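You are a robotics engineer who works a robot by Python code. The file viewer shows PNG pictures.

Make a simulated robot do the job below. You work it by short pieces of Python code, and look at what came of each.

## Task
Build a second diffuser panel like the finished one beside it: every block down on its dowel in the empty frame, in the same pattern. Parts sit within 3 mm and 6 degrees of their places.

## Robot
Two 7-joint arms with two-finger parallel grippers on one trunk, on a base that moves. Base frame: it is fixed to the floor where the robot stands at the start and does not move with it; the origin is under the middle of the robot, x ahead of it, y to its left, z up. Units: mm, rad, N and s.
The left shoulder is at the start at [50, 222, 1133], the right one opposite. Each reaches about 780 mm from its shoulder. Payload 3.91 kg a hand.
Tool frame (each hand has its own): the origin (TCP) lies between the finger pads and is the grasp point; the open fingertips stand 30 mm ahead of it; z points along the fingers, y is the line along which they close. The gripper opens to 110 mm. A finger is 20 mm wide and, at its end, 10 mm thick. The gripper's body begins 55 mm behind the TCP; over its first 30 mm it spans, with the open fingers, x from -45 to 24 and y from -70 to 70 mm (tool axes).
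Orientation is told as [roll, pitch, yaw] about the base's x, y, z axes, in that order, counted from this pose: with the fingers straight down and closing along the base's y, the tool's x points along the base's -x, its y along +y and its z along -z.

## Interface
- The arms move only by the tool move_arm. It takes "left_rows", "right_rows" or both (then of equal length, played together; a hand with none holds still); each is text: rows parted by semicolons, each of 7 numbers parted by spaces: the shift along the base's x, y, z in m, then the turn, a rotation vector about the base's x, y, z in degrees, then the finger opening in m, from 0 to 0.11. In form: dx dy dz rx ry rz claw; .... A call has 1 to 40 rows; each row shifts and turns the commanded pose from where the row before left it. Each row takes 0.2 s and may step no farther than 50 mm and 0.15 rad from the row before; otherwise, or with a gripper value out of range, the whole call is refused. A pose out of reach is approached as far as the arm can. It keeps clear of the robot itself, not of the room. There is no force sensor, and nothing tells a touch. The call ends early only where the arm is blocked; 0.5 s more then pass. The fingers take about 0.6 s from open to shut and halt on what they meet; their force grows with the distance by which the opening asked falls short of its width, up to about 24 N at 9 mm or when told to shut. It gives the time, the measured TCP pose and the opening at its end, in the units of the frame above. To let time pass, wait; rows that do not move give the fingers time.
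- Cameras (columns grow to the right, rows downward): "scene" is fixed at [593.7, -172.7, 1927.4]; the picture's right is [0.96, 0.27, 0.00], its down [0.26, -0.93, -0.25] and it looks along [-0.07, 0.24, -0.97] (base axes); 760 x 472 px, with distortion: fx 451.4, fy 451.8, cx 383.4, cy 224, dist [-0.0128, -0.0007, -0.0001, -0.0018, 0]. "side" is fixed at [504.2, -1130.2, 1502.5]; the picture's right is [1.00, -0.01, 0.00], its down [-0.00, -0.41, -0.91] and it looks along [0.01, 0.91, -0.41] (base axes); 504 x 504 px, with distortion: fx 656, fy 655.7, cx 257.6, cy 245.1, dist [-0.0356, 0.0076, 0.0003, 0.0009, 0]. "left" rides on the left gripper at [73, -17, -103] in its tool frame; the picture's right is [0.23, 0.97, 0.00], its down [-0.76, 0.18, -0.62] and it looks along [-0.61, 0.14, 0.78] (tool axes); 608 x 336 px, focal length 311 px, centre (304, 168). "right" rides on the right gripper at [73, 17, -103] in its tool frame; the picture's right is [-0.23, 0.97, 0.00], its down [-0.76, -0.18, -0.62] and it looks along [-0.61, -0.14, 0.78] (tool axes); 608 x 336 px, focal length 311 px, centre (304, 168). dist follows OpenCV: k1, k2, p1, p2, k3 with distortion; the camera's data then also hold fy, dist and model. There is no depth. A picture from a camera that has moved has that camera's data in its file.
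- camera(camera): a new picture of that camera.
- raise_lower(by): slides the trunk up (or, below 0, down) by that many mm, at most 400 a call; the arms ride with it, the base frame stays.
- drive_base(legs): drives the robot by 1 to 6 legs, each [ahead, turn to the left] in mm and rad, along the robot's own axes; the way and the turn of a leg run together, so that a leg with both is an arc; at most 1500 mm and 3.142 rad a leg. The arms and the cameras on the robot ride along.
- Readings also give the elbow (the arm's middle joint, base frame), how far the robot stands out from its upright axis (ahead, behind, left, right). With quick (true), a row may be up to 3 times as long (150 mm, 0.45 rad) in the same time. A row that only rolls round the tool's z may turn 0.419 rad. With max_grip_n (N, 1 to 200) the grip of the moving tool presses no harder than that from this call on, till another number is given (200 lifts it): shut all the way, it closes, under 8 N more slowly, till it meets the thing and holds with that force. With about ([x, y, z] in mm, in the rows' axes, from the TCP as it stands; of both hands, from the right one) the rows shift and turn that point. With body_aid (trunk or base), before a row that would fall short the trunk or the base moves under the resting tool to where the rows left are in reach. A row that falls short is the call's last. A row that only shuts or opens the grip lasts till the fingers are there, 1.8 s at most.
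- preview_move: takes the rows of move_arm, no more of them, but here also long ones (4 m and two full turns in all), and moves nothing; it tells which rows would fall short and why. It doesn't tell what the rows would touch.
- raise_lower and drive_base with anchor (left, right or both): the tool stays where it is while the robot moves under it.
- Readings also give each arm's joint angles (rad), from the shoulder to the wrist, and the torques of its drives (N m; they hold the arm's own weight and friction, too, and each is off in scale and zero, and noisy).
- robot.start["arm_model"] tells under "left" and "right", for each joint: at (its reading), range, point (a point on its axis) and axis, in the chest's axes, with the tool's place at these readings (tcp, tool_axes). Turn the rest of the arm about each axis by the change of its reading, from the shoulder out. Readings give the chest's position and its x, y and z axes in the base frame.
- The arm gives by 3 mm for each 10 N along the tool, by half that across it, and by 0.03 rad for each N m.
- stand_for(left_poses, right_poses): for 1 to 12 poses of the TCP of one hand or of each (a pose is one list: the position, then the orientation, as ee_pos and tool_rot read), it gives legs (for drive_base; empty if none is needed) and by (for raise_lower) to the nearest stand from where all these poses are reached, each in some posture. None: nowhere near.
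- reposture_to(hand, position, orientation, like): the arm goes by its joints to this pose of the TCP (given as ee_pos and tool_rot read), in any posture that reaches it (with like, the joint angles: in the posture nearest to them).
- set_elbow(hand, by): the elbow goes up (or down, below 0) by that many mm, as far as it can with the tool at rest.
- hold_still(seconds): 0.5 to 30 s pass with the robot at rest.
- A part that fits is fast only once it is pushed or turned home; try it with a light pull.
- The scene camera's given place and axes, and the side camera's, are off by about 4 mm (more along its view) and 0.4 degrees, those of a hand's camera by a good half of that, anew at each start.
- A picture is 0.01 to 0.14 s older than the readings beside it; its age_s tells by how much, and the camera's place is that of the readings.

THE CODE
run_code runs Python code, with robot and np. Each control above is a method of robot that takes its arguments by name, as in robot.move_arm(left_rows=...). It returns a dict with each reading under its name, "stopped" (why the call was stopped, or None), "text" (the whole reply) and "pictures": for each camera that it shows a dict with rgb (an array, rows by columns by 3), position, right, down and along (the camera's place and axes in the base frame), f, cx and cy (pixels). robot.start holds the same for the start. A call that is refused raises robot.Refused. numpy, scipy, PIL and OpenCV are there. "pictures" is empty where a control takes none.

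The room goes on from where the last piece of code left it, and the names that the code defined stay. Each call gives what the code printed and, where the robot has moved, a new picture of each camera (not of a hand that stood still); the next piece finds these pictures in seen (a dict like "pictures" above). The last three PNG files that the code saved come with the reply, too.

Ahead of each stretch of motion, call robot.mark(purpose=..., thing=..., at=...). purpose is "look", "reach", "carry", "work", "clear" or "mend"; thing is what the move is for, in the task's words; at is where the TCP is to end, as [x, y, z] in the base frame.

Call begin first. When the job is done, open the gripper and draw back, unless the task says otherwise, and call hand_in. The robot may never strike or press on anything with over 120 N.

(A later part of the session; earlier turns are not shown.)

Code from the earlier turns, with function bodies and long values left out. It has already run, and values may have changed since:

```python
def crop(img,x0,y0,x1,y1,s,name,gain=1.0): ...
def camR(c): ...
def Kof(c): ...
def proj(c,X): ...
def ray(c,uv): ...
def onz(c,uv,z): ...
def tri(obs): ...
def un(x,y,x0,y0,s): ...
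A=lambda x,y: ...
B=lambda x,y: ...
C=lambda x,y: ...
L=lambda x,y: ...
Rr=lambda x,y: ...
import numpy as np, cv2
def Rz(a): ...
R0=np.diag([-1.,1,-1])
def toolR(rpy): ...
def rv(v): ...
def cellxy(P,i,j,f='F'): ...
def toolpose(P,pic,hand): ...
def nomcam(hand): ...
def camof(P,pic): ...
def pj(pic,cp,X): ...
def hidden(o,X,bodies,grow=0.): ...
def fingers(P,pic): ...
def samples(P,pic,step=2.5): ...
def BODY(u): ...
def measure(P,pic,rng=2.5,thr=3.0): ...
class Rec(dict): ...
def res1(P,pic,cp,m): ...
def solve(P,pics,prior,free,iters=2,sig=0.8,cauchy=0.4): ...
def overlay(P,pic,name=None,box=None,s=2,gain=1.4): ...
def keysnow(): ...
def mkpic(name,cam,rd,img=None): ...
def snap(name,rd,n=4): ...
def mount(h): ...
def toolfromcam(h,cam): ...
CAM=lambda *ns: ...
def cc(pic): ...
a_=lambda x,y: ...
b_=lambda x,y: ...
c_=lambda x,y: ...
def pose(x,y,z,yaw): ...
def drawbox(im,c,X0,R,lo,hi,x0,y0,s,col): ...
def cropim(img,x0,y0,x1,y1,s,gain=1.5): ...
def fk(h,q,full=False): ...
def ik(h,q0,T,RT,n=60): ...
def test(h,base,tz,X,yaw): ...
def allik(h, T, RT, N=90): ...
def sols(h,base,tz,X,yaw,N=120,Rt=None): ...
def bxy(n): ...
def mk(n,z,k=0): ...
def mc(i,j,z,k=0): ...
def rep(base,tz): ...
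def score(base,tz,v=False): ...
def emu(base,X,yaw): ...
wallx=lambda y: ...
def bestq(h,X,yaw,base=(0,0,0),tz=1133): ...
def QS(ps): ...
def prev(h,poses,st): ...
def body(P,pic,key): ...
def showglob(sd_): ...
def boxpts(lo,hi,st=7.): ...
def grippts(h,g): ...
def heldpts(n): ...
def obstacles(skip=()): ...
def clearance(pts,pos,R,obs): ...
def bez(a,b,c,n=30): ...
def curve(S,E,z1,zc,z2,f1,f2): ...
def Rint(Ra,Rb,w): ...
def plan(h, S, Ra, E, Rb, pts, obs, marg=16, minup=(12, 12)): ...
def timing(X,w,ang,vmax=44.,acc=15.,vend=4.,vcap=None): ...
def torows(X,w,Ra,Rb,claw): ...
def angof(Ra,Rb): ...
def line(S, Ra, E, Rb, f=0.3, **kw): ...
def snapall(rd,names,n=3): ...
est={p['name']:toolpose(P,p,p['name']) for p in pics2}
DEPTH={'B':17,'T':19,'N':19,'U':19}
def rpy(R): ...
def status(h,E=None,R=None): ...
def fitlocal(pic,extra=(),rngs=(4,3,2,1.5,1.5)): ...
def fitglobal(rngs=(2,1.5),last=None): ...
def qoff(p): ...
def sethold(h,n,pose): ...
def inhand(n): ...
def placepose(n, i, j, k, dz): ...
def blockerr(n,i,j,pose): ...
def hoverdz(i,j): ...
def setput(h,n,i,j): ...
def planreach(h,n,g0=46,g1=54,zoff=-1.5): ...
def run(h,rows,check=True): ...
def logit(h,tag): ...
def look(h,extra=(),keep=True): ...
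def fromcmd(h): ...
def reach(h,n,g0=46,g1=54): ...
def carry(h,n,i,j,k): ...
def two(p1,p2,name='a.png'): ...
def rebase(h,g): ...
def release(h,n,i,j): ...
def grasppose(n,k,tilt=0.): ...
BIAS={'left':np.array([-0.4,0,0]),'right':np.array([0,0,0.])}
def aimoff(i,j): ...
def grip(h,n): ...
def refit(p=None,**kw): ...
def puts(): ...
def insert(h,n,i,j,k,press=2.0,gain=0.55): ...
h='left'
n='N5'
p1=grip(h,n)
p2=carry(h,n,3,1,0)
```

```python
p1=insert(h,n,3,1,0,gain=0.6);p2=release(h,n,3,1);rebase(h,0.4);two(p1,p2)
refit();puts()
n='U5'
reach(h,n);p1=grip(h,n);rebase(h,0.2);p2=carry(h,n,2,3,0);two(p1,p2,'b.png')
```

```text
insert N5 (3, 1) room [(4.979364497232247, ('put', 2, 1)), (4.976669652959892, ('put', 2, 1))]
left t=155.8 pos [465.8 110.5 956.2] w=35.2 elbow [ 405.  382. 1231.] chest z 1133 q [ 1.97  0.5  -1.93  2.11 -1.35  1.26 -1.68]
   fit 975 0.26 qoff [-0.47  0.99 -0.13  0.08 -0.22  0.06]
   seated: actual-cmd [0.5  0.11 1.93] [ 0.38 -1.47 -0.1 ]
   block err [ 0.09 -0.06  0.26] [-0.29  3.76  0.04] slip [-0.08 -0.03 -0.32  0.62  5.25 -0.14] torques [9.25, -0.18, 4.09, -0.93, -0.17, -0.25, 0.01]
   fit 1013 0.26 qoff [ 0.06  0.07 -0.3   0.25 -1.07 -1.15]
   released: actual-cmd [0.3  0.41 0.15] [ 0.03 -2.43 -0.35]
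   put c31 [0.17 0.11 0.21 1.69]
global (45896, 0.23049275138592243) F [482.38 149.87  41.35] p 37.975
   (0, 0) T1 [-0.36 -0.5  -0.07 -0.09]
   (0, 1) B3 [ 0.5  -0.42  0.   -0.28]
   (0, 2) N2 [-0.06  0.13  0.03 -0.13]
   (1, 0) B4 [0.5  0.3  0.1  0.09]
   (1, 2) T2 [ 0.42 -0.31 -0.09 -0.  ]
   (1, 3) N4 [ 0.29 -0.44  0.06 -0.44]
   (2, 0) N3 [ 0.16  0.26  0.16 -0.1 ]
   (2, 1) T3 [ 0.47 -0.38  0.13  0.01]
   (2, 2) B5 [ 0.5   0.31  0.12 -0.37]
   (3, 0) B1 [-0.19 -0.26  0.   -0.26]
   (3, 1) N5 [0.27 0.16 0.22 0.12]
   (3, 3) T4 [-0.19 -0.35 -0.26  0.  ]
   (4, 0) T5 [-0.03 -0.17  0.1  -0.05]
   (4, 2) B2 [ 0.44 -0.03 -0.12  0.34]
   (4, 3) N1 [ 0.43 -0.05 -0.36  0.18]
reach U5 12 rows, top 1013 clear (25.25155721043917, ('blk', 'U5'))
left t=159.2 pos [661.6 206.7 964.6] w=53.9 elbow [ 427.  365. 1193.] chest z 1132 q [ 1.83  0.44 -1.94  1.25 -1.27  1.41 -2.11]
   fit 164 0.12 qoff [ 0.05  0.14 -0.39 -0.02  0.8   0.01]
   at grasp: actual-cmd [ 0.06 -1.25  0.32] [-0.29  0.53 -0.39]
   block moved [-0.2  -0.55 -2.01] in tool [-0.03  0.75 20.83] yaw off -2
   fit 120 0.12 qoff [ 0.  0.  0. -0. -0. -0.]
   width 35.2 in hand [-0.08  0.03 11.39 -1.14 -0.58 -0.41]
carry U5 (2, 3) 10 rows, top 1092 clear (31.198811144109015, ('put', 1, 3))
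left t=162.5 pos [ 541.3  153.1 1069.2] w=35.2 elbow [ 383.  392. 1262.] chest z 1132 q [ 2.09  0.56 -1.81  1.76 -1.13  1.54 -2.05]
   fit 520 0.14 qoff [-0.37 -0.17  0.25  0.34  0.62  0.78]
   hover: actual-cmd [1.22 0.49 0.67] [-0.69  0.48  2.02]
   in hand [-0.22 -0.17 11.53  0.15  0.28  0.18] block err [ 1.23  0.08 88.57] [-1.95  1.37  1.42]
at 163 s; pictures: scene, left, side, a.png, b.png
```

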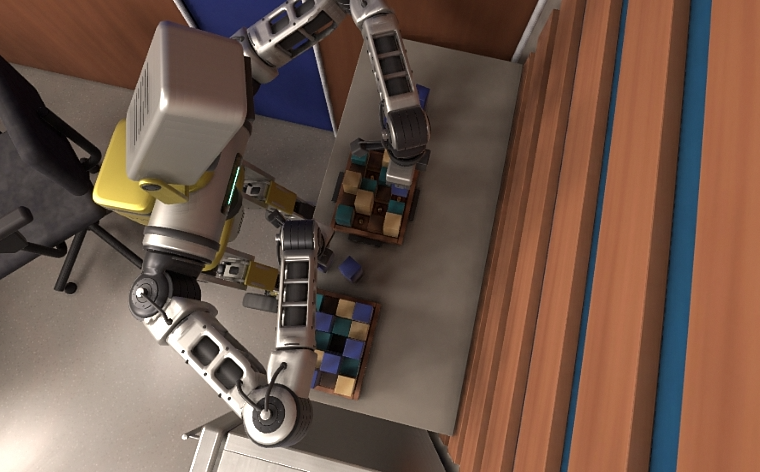

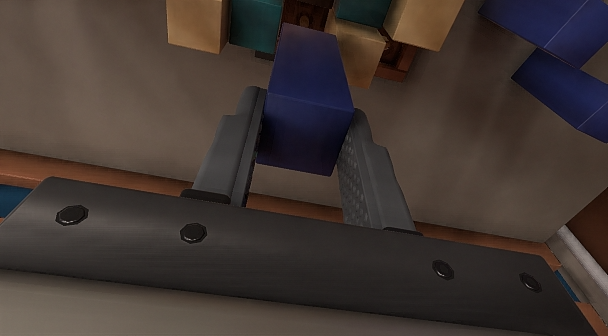

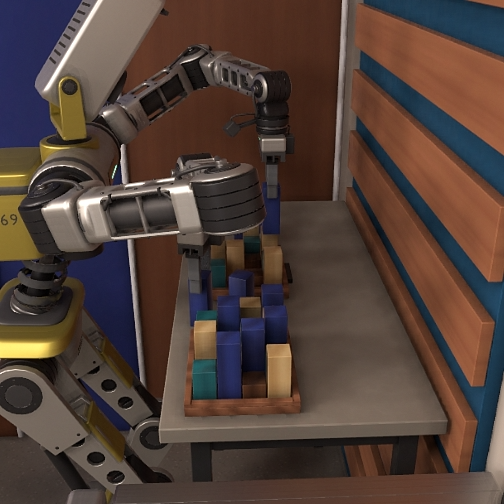

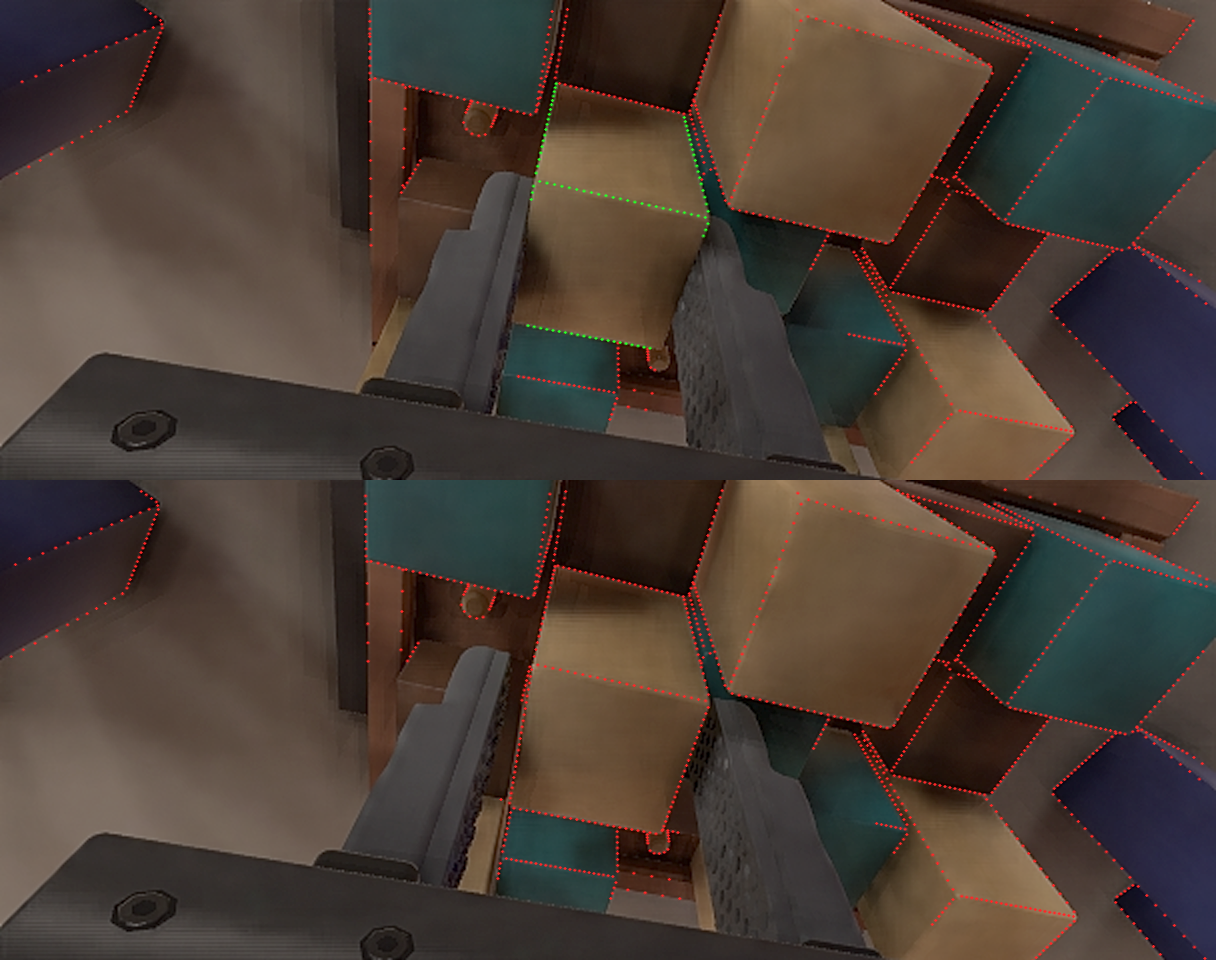

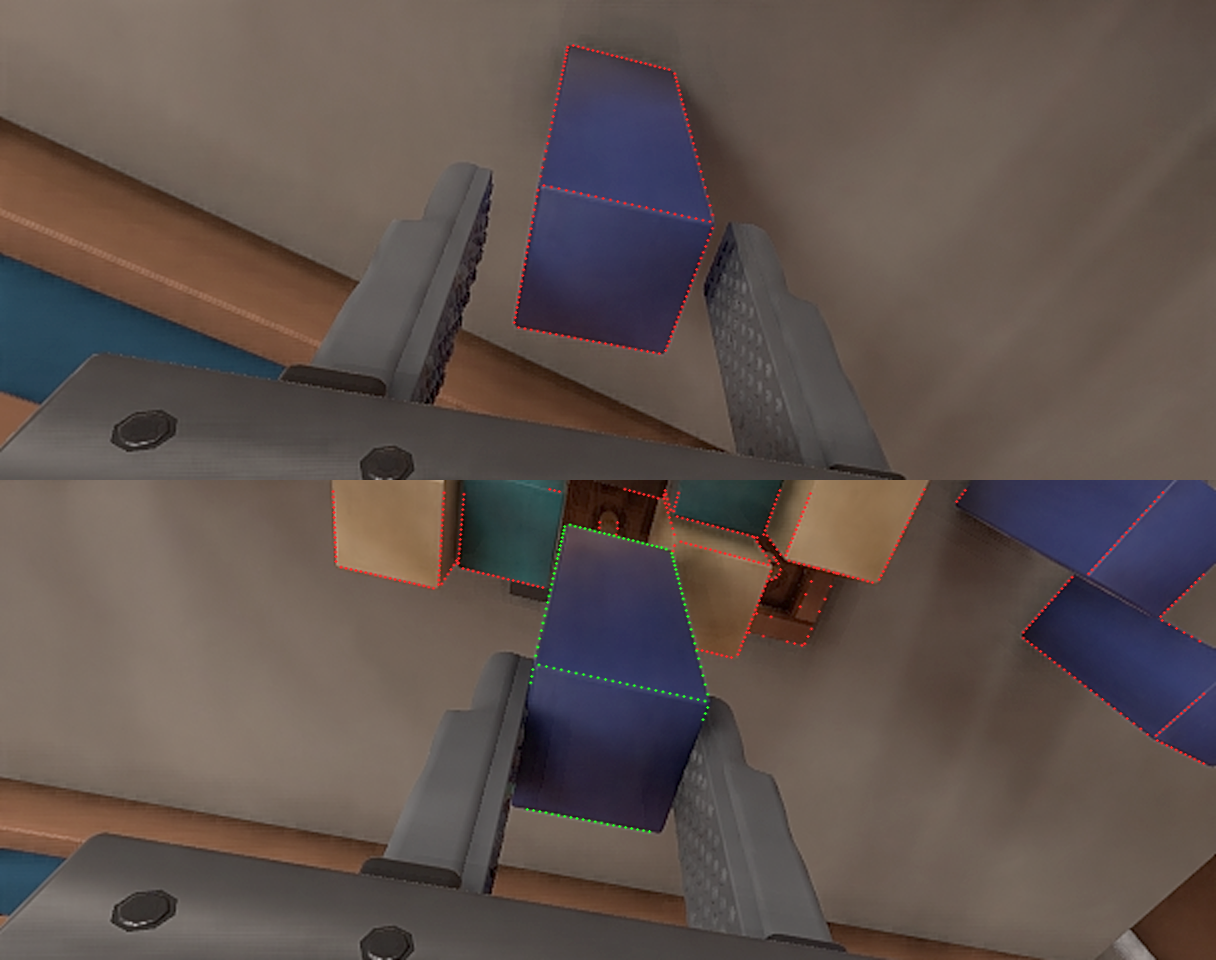

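```python
p1=insert(h,n,2,3,0,gain=0.8);p2=release(h,n,2,3);rebase(h,0.4);two(p1,p2)
n='U3'
reach(h,n);p1=grip(h,n);rebase(h,0.2);p2=carry(h,n,1,1,0);two(p1,p2,'b.png')
```

```text
insert U5 (2, 3) room [(4.009045201357992, ('put', 1, 3)), (4.0083318398613415, ('put', 1, 3))]
left t=165.2 pos [540.1 151.5 980.6] w=35.2 elbow [ 394.  398. 1225.] chest z 1133 q [ 1.96  0.56 -1.93  1.85 -1.28  1.35 -1.99]
   fit 738 0.2 qoff [-0.62  0.55 -0.09 -0.41  0.33  0.23]
   seated: actual-cmd [-0.28 -0.2   1.7 ] [-1.63 -0.09  0.57]
   block err [-0.2  -0.67 -0.03] [-2.98 -0.12  0.82] slip [ 0.21  0.1  -0.27  1.34 -0.09 -0.26] torques [10.03, -1.03, 4.38, -1.17, 0.0, -0.25, -0.01]
   fit 778 0.21 qoff [-0.02  0.07  0.21  0.17 -0.49  0.09]
   released: actual-cmd [-0.94 -0.6  -1.  ] [-0.91  0.39  0.01]
   put c23 [-0.26 -0.27  0.1   7.28]
reach U3 11 rows, top 1023 clear (21.486635075213016, ('put', 2, 3))
left t=168.6 pos [476.6 326.4 962.7] w=54.2 elbow [ 260.  511. 1178.] chest z 1135 q [ 1.99  1.2  -1.99  2.1  -1.45  1.47 -2.53]
   fit 569 0.32 qoff [ 0.24  0.5   0.5   0.87 -0.68  0.64]
   at grasp: actual-cmd [-0.46 -0.8  -0.78] [-2.09 -1.09  0.39]
   block moved [-0.32 -0.09  3.34] in tool [-0.    0.76 19.72] yaw off 3
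   fit 600 0.31 qoff [ 0.24  0.46  0.53  1.03 -0.75  0.77]
   width 35.1 in hand [ 0.05 -0.   10.13 -3.85  0.76  0.01]
carry U3 (1, 1) 10 rows, top 1091 clear (26.9952370465549, ('put', 0, 2))
left t=171.8 pos [ 462.5  187.2 1067. ] w=35.1 elbow [ 329.  441. 1262.] chest z 1133 q [ 2.21  0.78 -1.84  2.11 -1.09  1.52 -1.95]
   fit 747 0.19 qoff [-0.67  0.26 -0.01  0.5  -0.9   0.32]
   hover: actual-cmd [-0.01  0.37 -0.1 ] [ 4.64  0.85 -7.53]
   in hand [-0.01 -0.11 10.18 -2.98  1.76 -0.12] block err [-0.14  0.71 87.88] [ 3.8   1.67 -7.4 ]
at 172 s; pictures: scene, left, side, a.png, b.png
```

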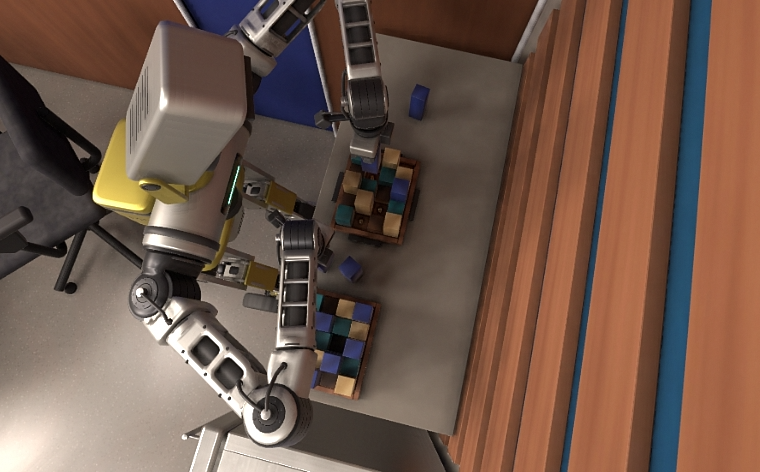

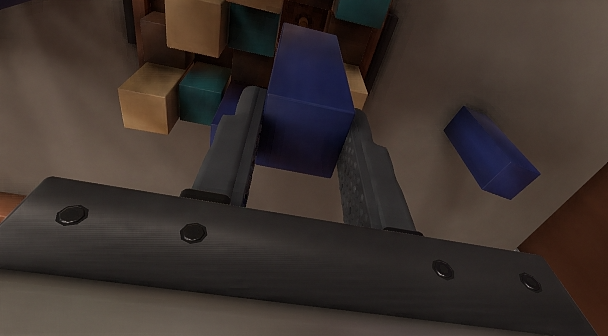

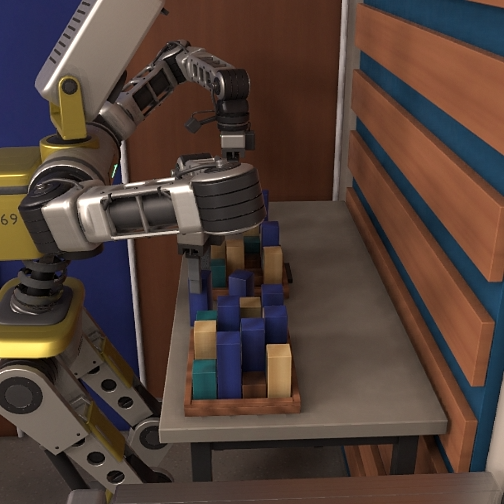

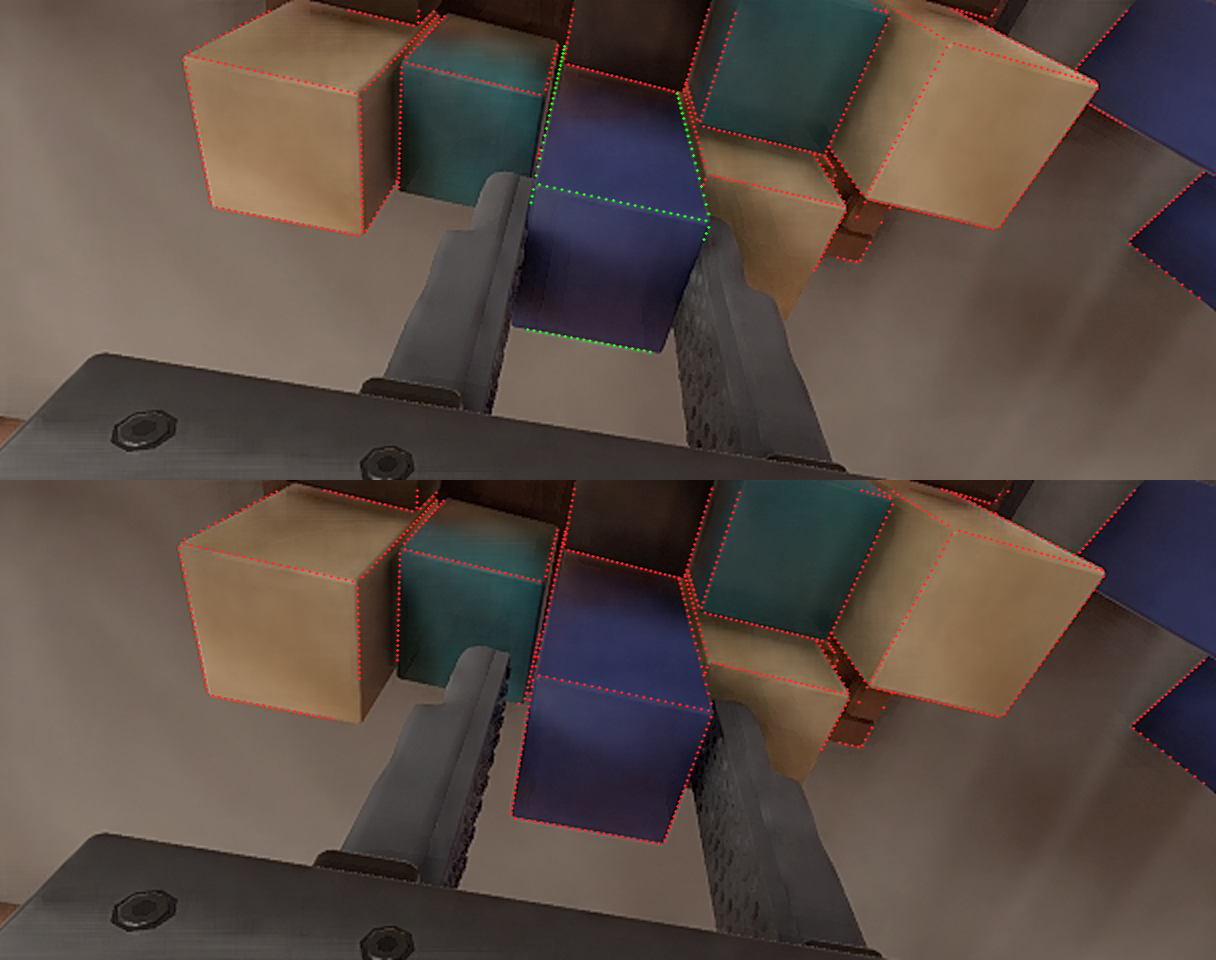

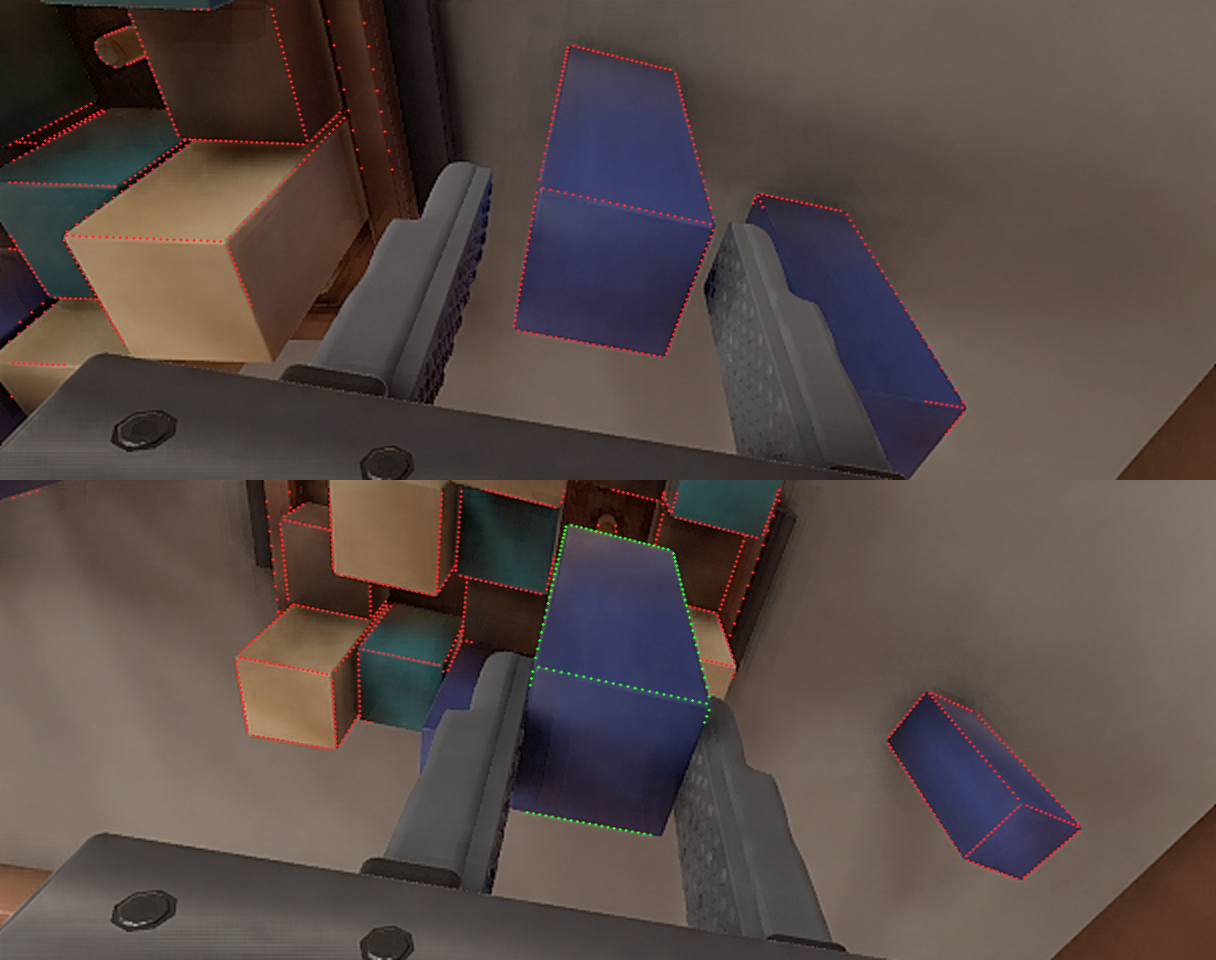

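```python
p1=insert(h,n,1,1,0,gain=0.6);p2=release(h,n,1,1);rebase(h,0.4);two(p1,p2)
DEPTH['U']=18;n='U4'
reach(h,n);p1=grip(h,n);rebase(h,0.2);p2=carry(h,n,0,3,0);two(p1,p2,'b.png')
```

```text
insert U3 (1, 1) room [(10.413628085446359, ('put', 2, 0)), (10.40234288335049, ('put', 2, 0))]
left t=174.5 pos [462.1 185.8 978.8] w=35.1 elbow [ 350.  447. 1230.] chest z 1133 q [ 2.06  0.78 -1.97  2.2  -1.32  1.34 -1.86]
   fit 808 0.22 qoff [-0.76  0.21  0.6  -0.45 -1.27 -0.4 ]
   seated: actual-cmd [-0.98 -0.94  1.91] [ 3.8  -3.45  1.37]
   block err [-1.21 -0.83  0.52] [ 4.99 -0.33  1.61] slip [ 0.41 -0.19 -0.61 -1.34  3.27 -0.24] torques [7.64, -1.14, 3.83, -0.45, 0.24, -0.15, 0.02]
   fit 841 0.21 qoff [-0.41  0.49  0.02  0.2  -0.36 -0.54]
   released: actual-cmd [-0.92 -0.79  0.79] [1.06 3.8  1.48]
   put c11 [-0.78 -0.56  0.14  8.67]
reach U4 12 rows, top 1032 clear (24.60985791585368, ('put', 1, 1))
left t=178.0 pos [523.3 399.  966.5] w=54.3 elbow [ 256.  508. 1178.] chest z 1133 q [ 1.98  1.2  -2.    1.8  -1.44  1.49 -2.81]
   fit 236 0.19 qoff [-0.54  0.63  0.01  0.9   0.77 -0.24]
   at grasp: actual-cmd [0.13 0.22 1.21] [-3.16  2.08  0.59]
   block moved [-0.04 -0.31  5.01] in tool [ 0.06 -0.47 22.21] yaw off 4
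   fit 191 0.21 qoff [-0.49  0.37 -0.33  0.69  0.1  -0.17]
   width 35.2 in hand [ 0.23  0.03 13.49 -0.87 -0.71  3.56]
carry U4 (0, 3) 11 rows, top 1094 clear (30.749335450352962, ('put', 0, 2))
left t=181.4 pos [ 536.8  227.3 1071.2] w=35.2 elbow [ 342.  440. 1254.] chest z 1133 q [ 2.15  0.76 -1.89  1.82 -1.15  1.57 -2.2 ]
   fit 364 0.19 qoff [-0.36  0.4   0.01  0.89  0.01  0.55]
   hover: actual-cmd [-0.39 -0.49  0.23] [ 1.13 -4.06 -1.57]
   in hand [ 0.23 -0.08 13.46 -0.   -0.66  2.79] block err [ 0.09 -0.56 88.3 ] [ 0.09 -4.05 -0.8 ]
at 181 s; pictures: scene, left, side, a.png, b.png
```

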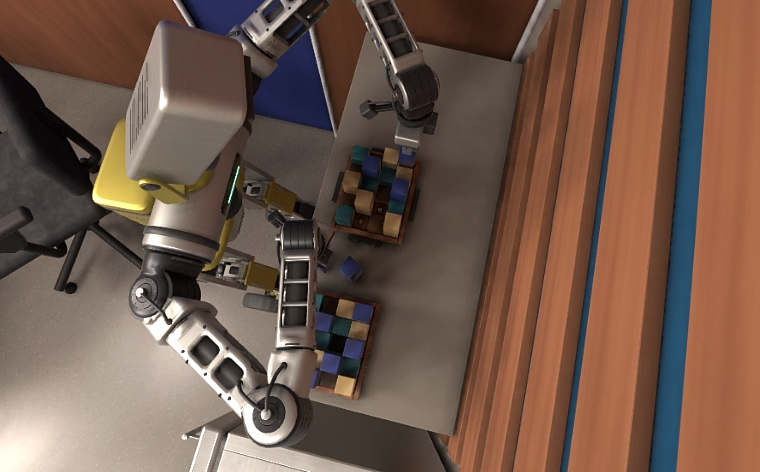

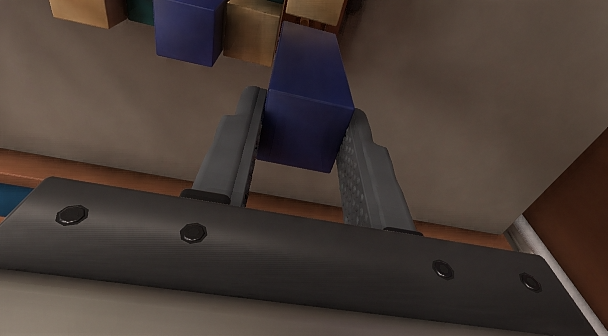

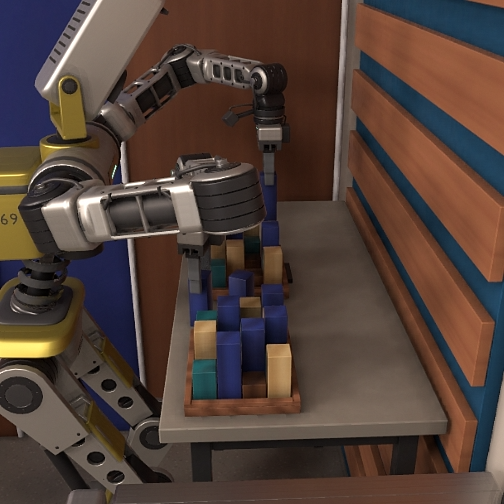

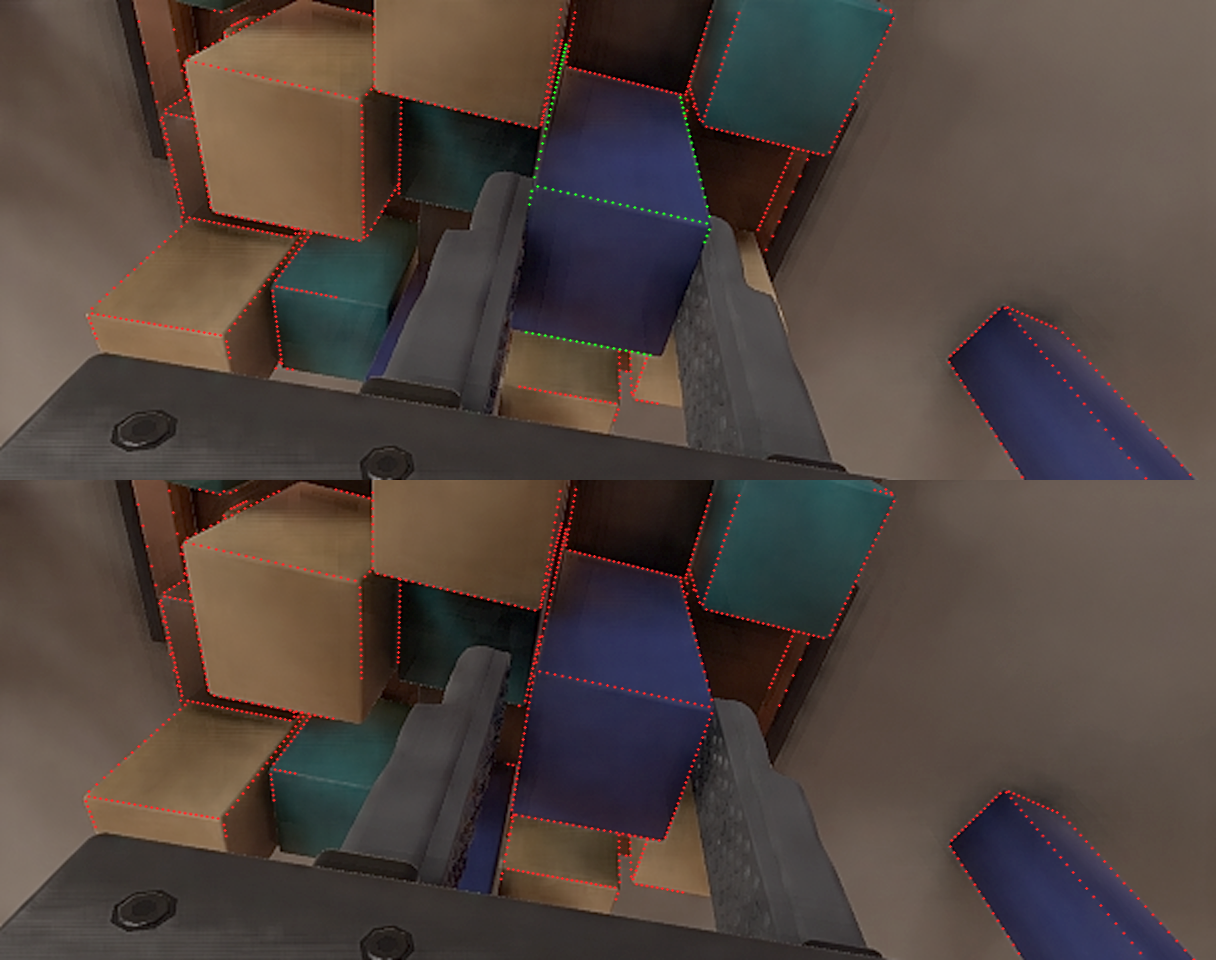

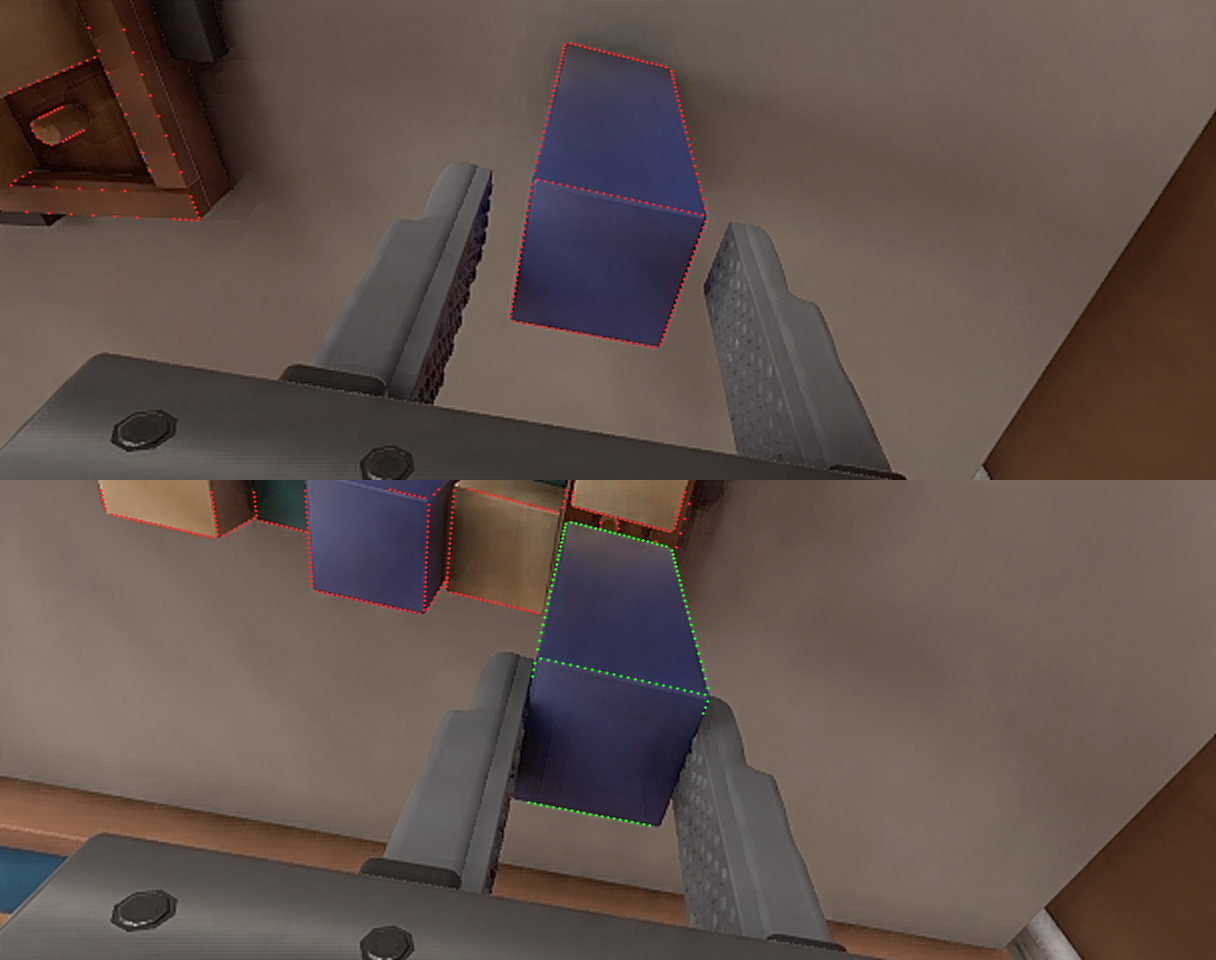

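```python
p1=insert(h,n,0,3,0,gain=0.6);p2=release(h,n,0,3);rebase(h,0.4);two(p1,p2)
def drawback(h,E,yaw):
    S_,Ra=fromcmd(h);E=np.array(E,float);Rb=Rz(yaw)@R0
    X,w=curve(S_,E,S_[2]+30,E[2],E[2],0.7,0.3);X,w=timing(X,w,angof(Ra,Rb),vend=6)
    claw=np.where(X[1:,2]>S_[2]+50,110,46)
    print('draw back',len(X)-1,[round(clearance(grippts(h,g),x,Rint(Ra,Rb,ww),obstacles())[0]) for x,ww,g in zip(X[1:],w[1:],claw)])
    robot.mark(purpose='clear',thing='diffuser panel',at=list(map(float,E)))
    run(h,torows(X,w,Ra,Rb,claw));status(h)
drawback('left',(420,350,1090),0.04)
h='right';n='U1'
p1=grip(h,n);rebase(h,0.25);p2=carry(h,n,4,1,0);two(p1,p2,'b.png')
```

```text
insert U4 (0, 3) room [(5.929179313392467, ('put', 1, 3)), (5.929169757275815, ('put', 1, 3))]
left t=184.0 pos [537.5 228.5 981.8] w=35.2 elbow [ 354.  445. 1220.] chest z 1132 q [ 2.01  0.78 -1.99  1.9  -1.31  1.38 -2.16]
   fit 427 0.28 qoff [-0.89  0.31  0.71 -0.08 -0.47 -0.19]
   seated: actual-cmd [0.21 0.   2.01] [ 0.45 -0.42  0.19]
   block err [-0.35  0.19  0.21] [ 0.5   5.05 -0.9 ] slip [ 0.12  0.04 -0.2  -0.08  5.49  1.09] torques [9.19, -1.71, 4.64, -1.61, -0.08, -0.16, -0.05]
   fit 486 0.24 qoff [ 0.    0.73  0.24  0.8  -0.89 -0.49]
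   released: actual-cmd [ 0.48 -0.05 -0.47] [ 1.06 -0.95 -0.22]
   put c03 [ 0.09 -0.02  0.13 -1.82]
draw back 9 [5, 20, 54, 78, 91, 101, 111, 119, 123]
left t=187.0 pos [ 417.2  352.2 1091.1] w=109.7 elbow [ 204.  521. 1186.] chest z 1132 q [ 2.34  1.34 -1.86  2.14 -1.17  1.87 -2.36]
   fit 877 0.32 qoff [-0.16  0.4  -0.37 -0.07  0.23  1.49]
   at grasp: actual-cmd [ 0.32 -0.68 -0.69] [-0.11  1.92  1.6 ]
   block moved [ -0.17   0.28 -11.2 ] in tool [ 0.92  0.65 19.24] yaw off -13
   fit 851 0.33 qoff [-0.12  0.38 -0.31  0.17  0.55  1.51]
   width 35.1 in hand [ 1.08  0.2  10.23 -2.69 -2.94  0.87]
carry U1 (4, 1) 10 rows, top 1091 clear (29.566274391001095, ('blk', 'U2'))
right t=190.3 pos [ 469.1   72.6 1067.5] w=35.1 elbow [ 481. -216. 1248.] chest z 1133 q [ 1.97  0.17 -1.56  1.75 -1.17  1.58 -1.51]
   fit 1462 0.26 qoff [ 0.11 -0.65 -0.73  0.2  -1.14  2.59]
   hover: actual-cmd [ 1.22 -0.92 -0.51] [-1.75  0.06  0.99]
   in hand [ 1.03  0.36 10.43 -1.78 -1.39  2.01] block err [ 1.09 -1.06 87.33] [-2.67  1.69 -0.15]
at 190 s; pictures: scene, right, left, side, a.png, b.png
```

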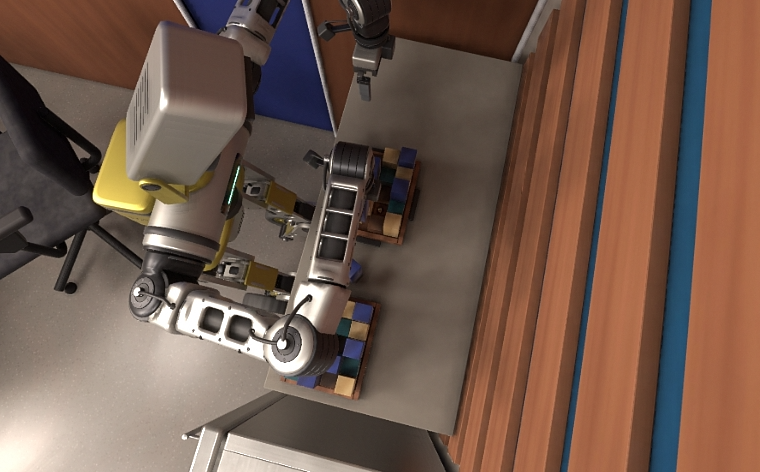

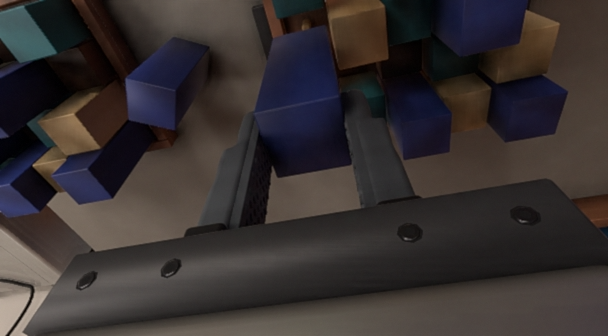

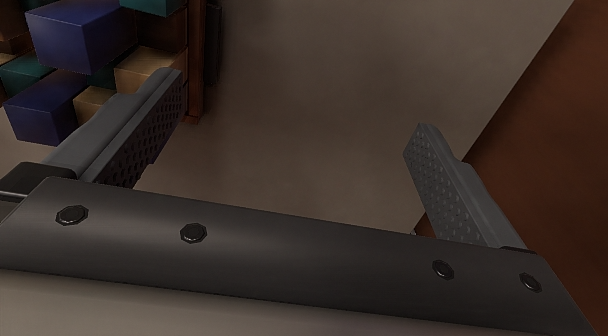

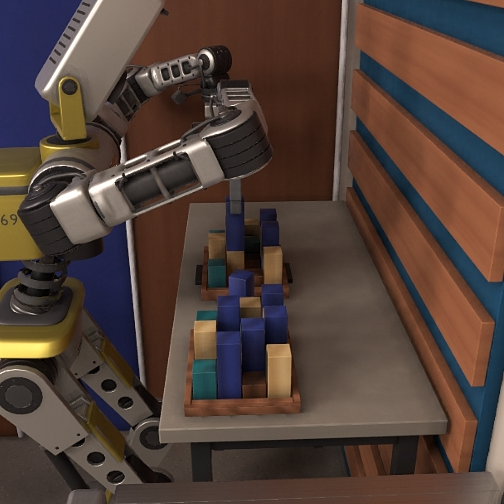

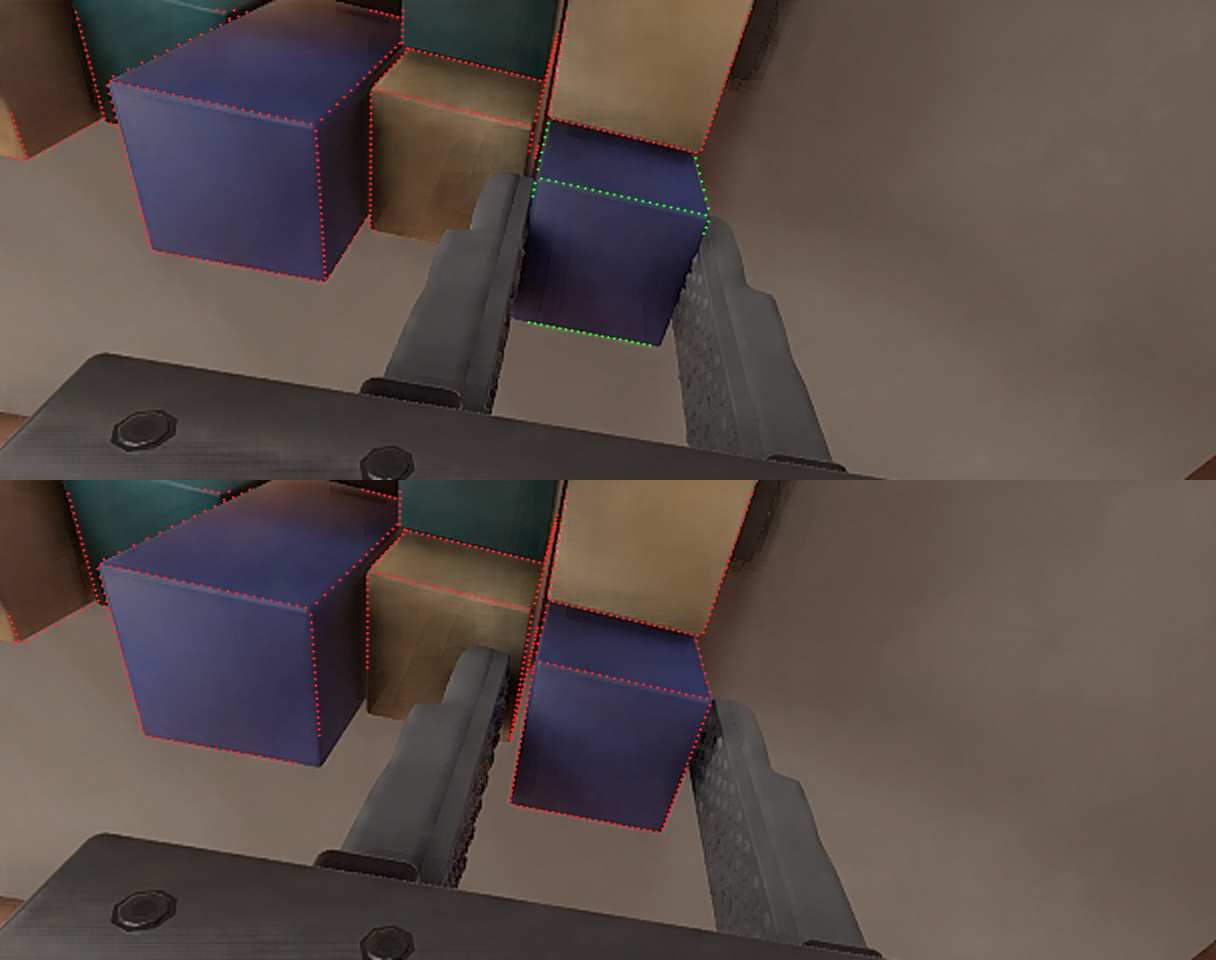

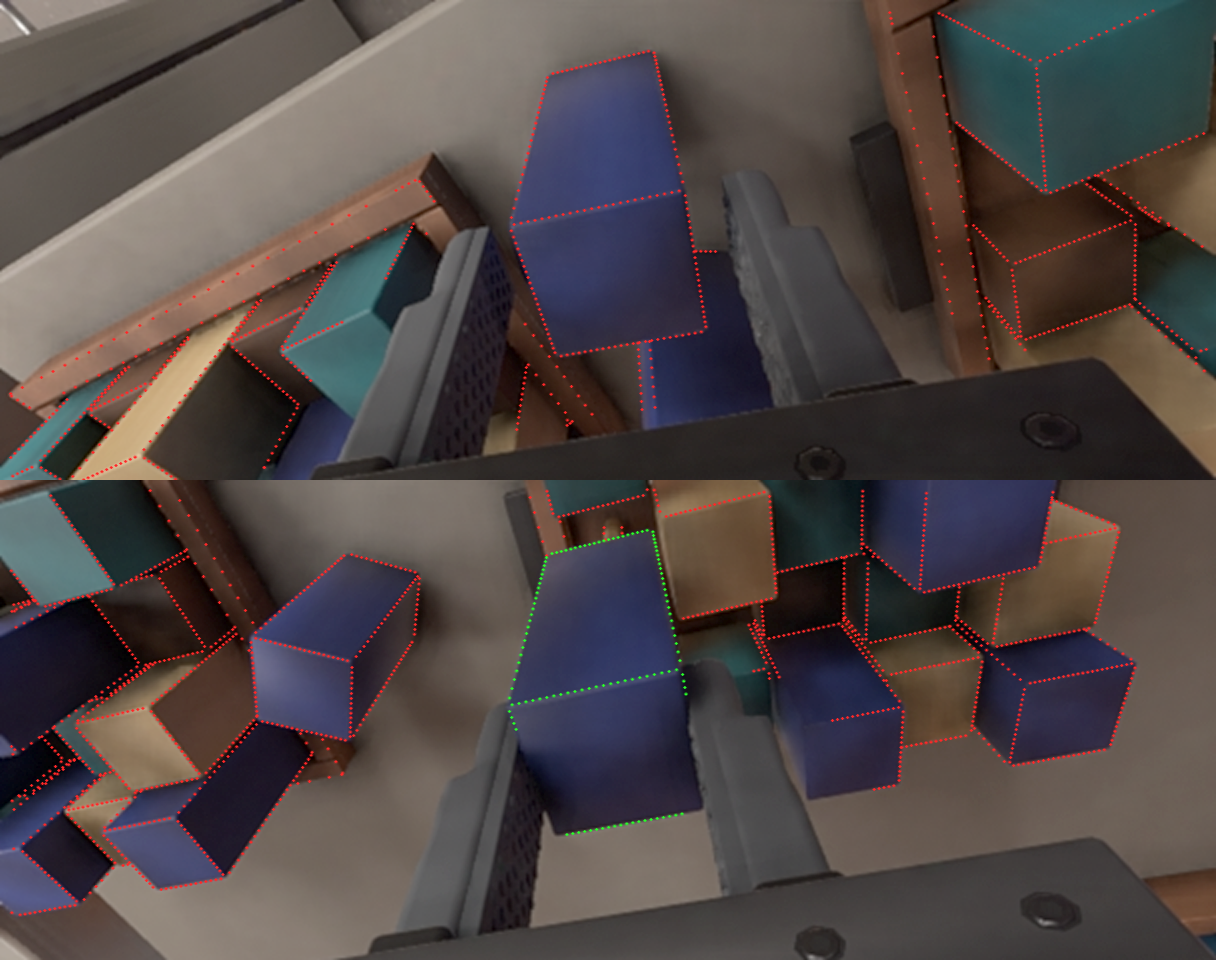

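```python
refit(p2);print(blockerr(n,4,1,est[h]))
p1=insert(h,n,4,1,0,gain=0.6);p2=release(h,n,4,1);rebase(h,0.4);two(p1,p2)
n='U2'
reach(h,n);p1=grip(h,n);rebase(h,0.2);p2=carry(h,n,3,2,0);two(p1,p2,'b.png')
```

```text
global (56703, 0.22527938537307435) F [482.4  149.78  41.46] p 37.964
   qoff [ 0.15 -0.74 -0.7   0.44 -0.91  2.33]
(array([ 1.14, -1.12, 87.42]), array([-2.08,  1.5 , -0.02]))
insert U1 (4, 1) room [(2.755056435687756, ('put', 3, 1)), (2.743965623809494, ('put', 3, 1))]
right t=192.8 pos [466.7  71.5 979.5] w=35.1 elbow [ 495. -212. 1212.] chest z 1132 q [ 1.84  0.16 -1.7   1.84 -1.34  1.42 -1.45]
   fit 983 0.28 qoff [ 0.69  0.45 -0.16 -0.37 -0.32 -0.02]
   seated: actual-cmd [-0.73 -0.11  1.88] [ 1.99 -3.86 -0.17]
   block err [-2.05  0.84  0.86] [ 5.13  7.8  -2.21] slip [ 0.63  0.62 -0.98 -3.32 11.73  2.06] torques [12.04, 0.66, 3.69, -0.28, 0.48, -0.21, 0.11]
   fit 1036 0.29 qoff [ 0.49 -0.35 -0.82 -0.64 -0.4   0.8 ]
   released: actual-cmd [-1.08  0.01 -0.42] [ 0.58 -5.5  -0.73]
   put c41 [-0.45 -0.09  0.2  -2.93]
reach U2 10 rows, top 1022 clear (20.175302550675163, ('put', 4, 1))
right t=195.8 pos [482.3 -51.3 962.9] w=54.2 elbow [ 468. -336. 1202.] chest z 1134 q [ 1.86  0.58 -1.81  2.13 -1.4   1.38 -1.09]
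   fit 738 0.31 qoff [ 0.64  0.55  0.25 -0.16 -0.55  0.93]
   at grasp: actual-cmd [ 1.24 -0.16 -1.48] [ 4.54 -2.21  2.57]
   block moved [-0.33  0.15  5.54] in tool [ 1.54 -0.51 19.52] yaw off 3
   fit 753 0.34 qoff [ 0.78 -0.19 -0.25 -0.15 -0.3   1.07]
   width 35.1 in hand [ 2.14 -0.01 10.72  4.59 -0.4  -1.06]
carry U2 (3, 2) 11 rows, top 1116 clear (29.16007148316128, ('put', 4, 1))
right t=199.7 pos [ 504.2  112.1 1093.3] w=35.1 elbow [ 474. -178. 1253.] chest z 1134 q [ 2.    0.03 -1.57  1.45 -1.14  1.63 -1.65]
   fit 927 0.25 qoff [ 0.22  0.05 -0.18  0.53 -0.61  0.23]
   hover: actual-cmd [-0.83 -0.57  1.06] [-1.22  2.88 -4.33]
   in hand [ 2.1   0.07 11.1   3.49 -0.08 -0.89] block err [ -1.16  -0.51 113.65] [-0.    3.25 -4.5 ]
at 200 s; pictures: scene, right, side, a.png, b.png
```

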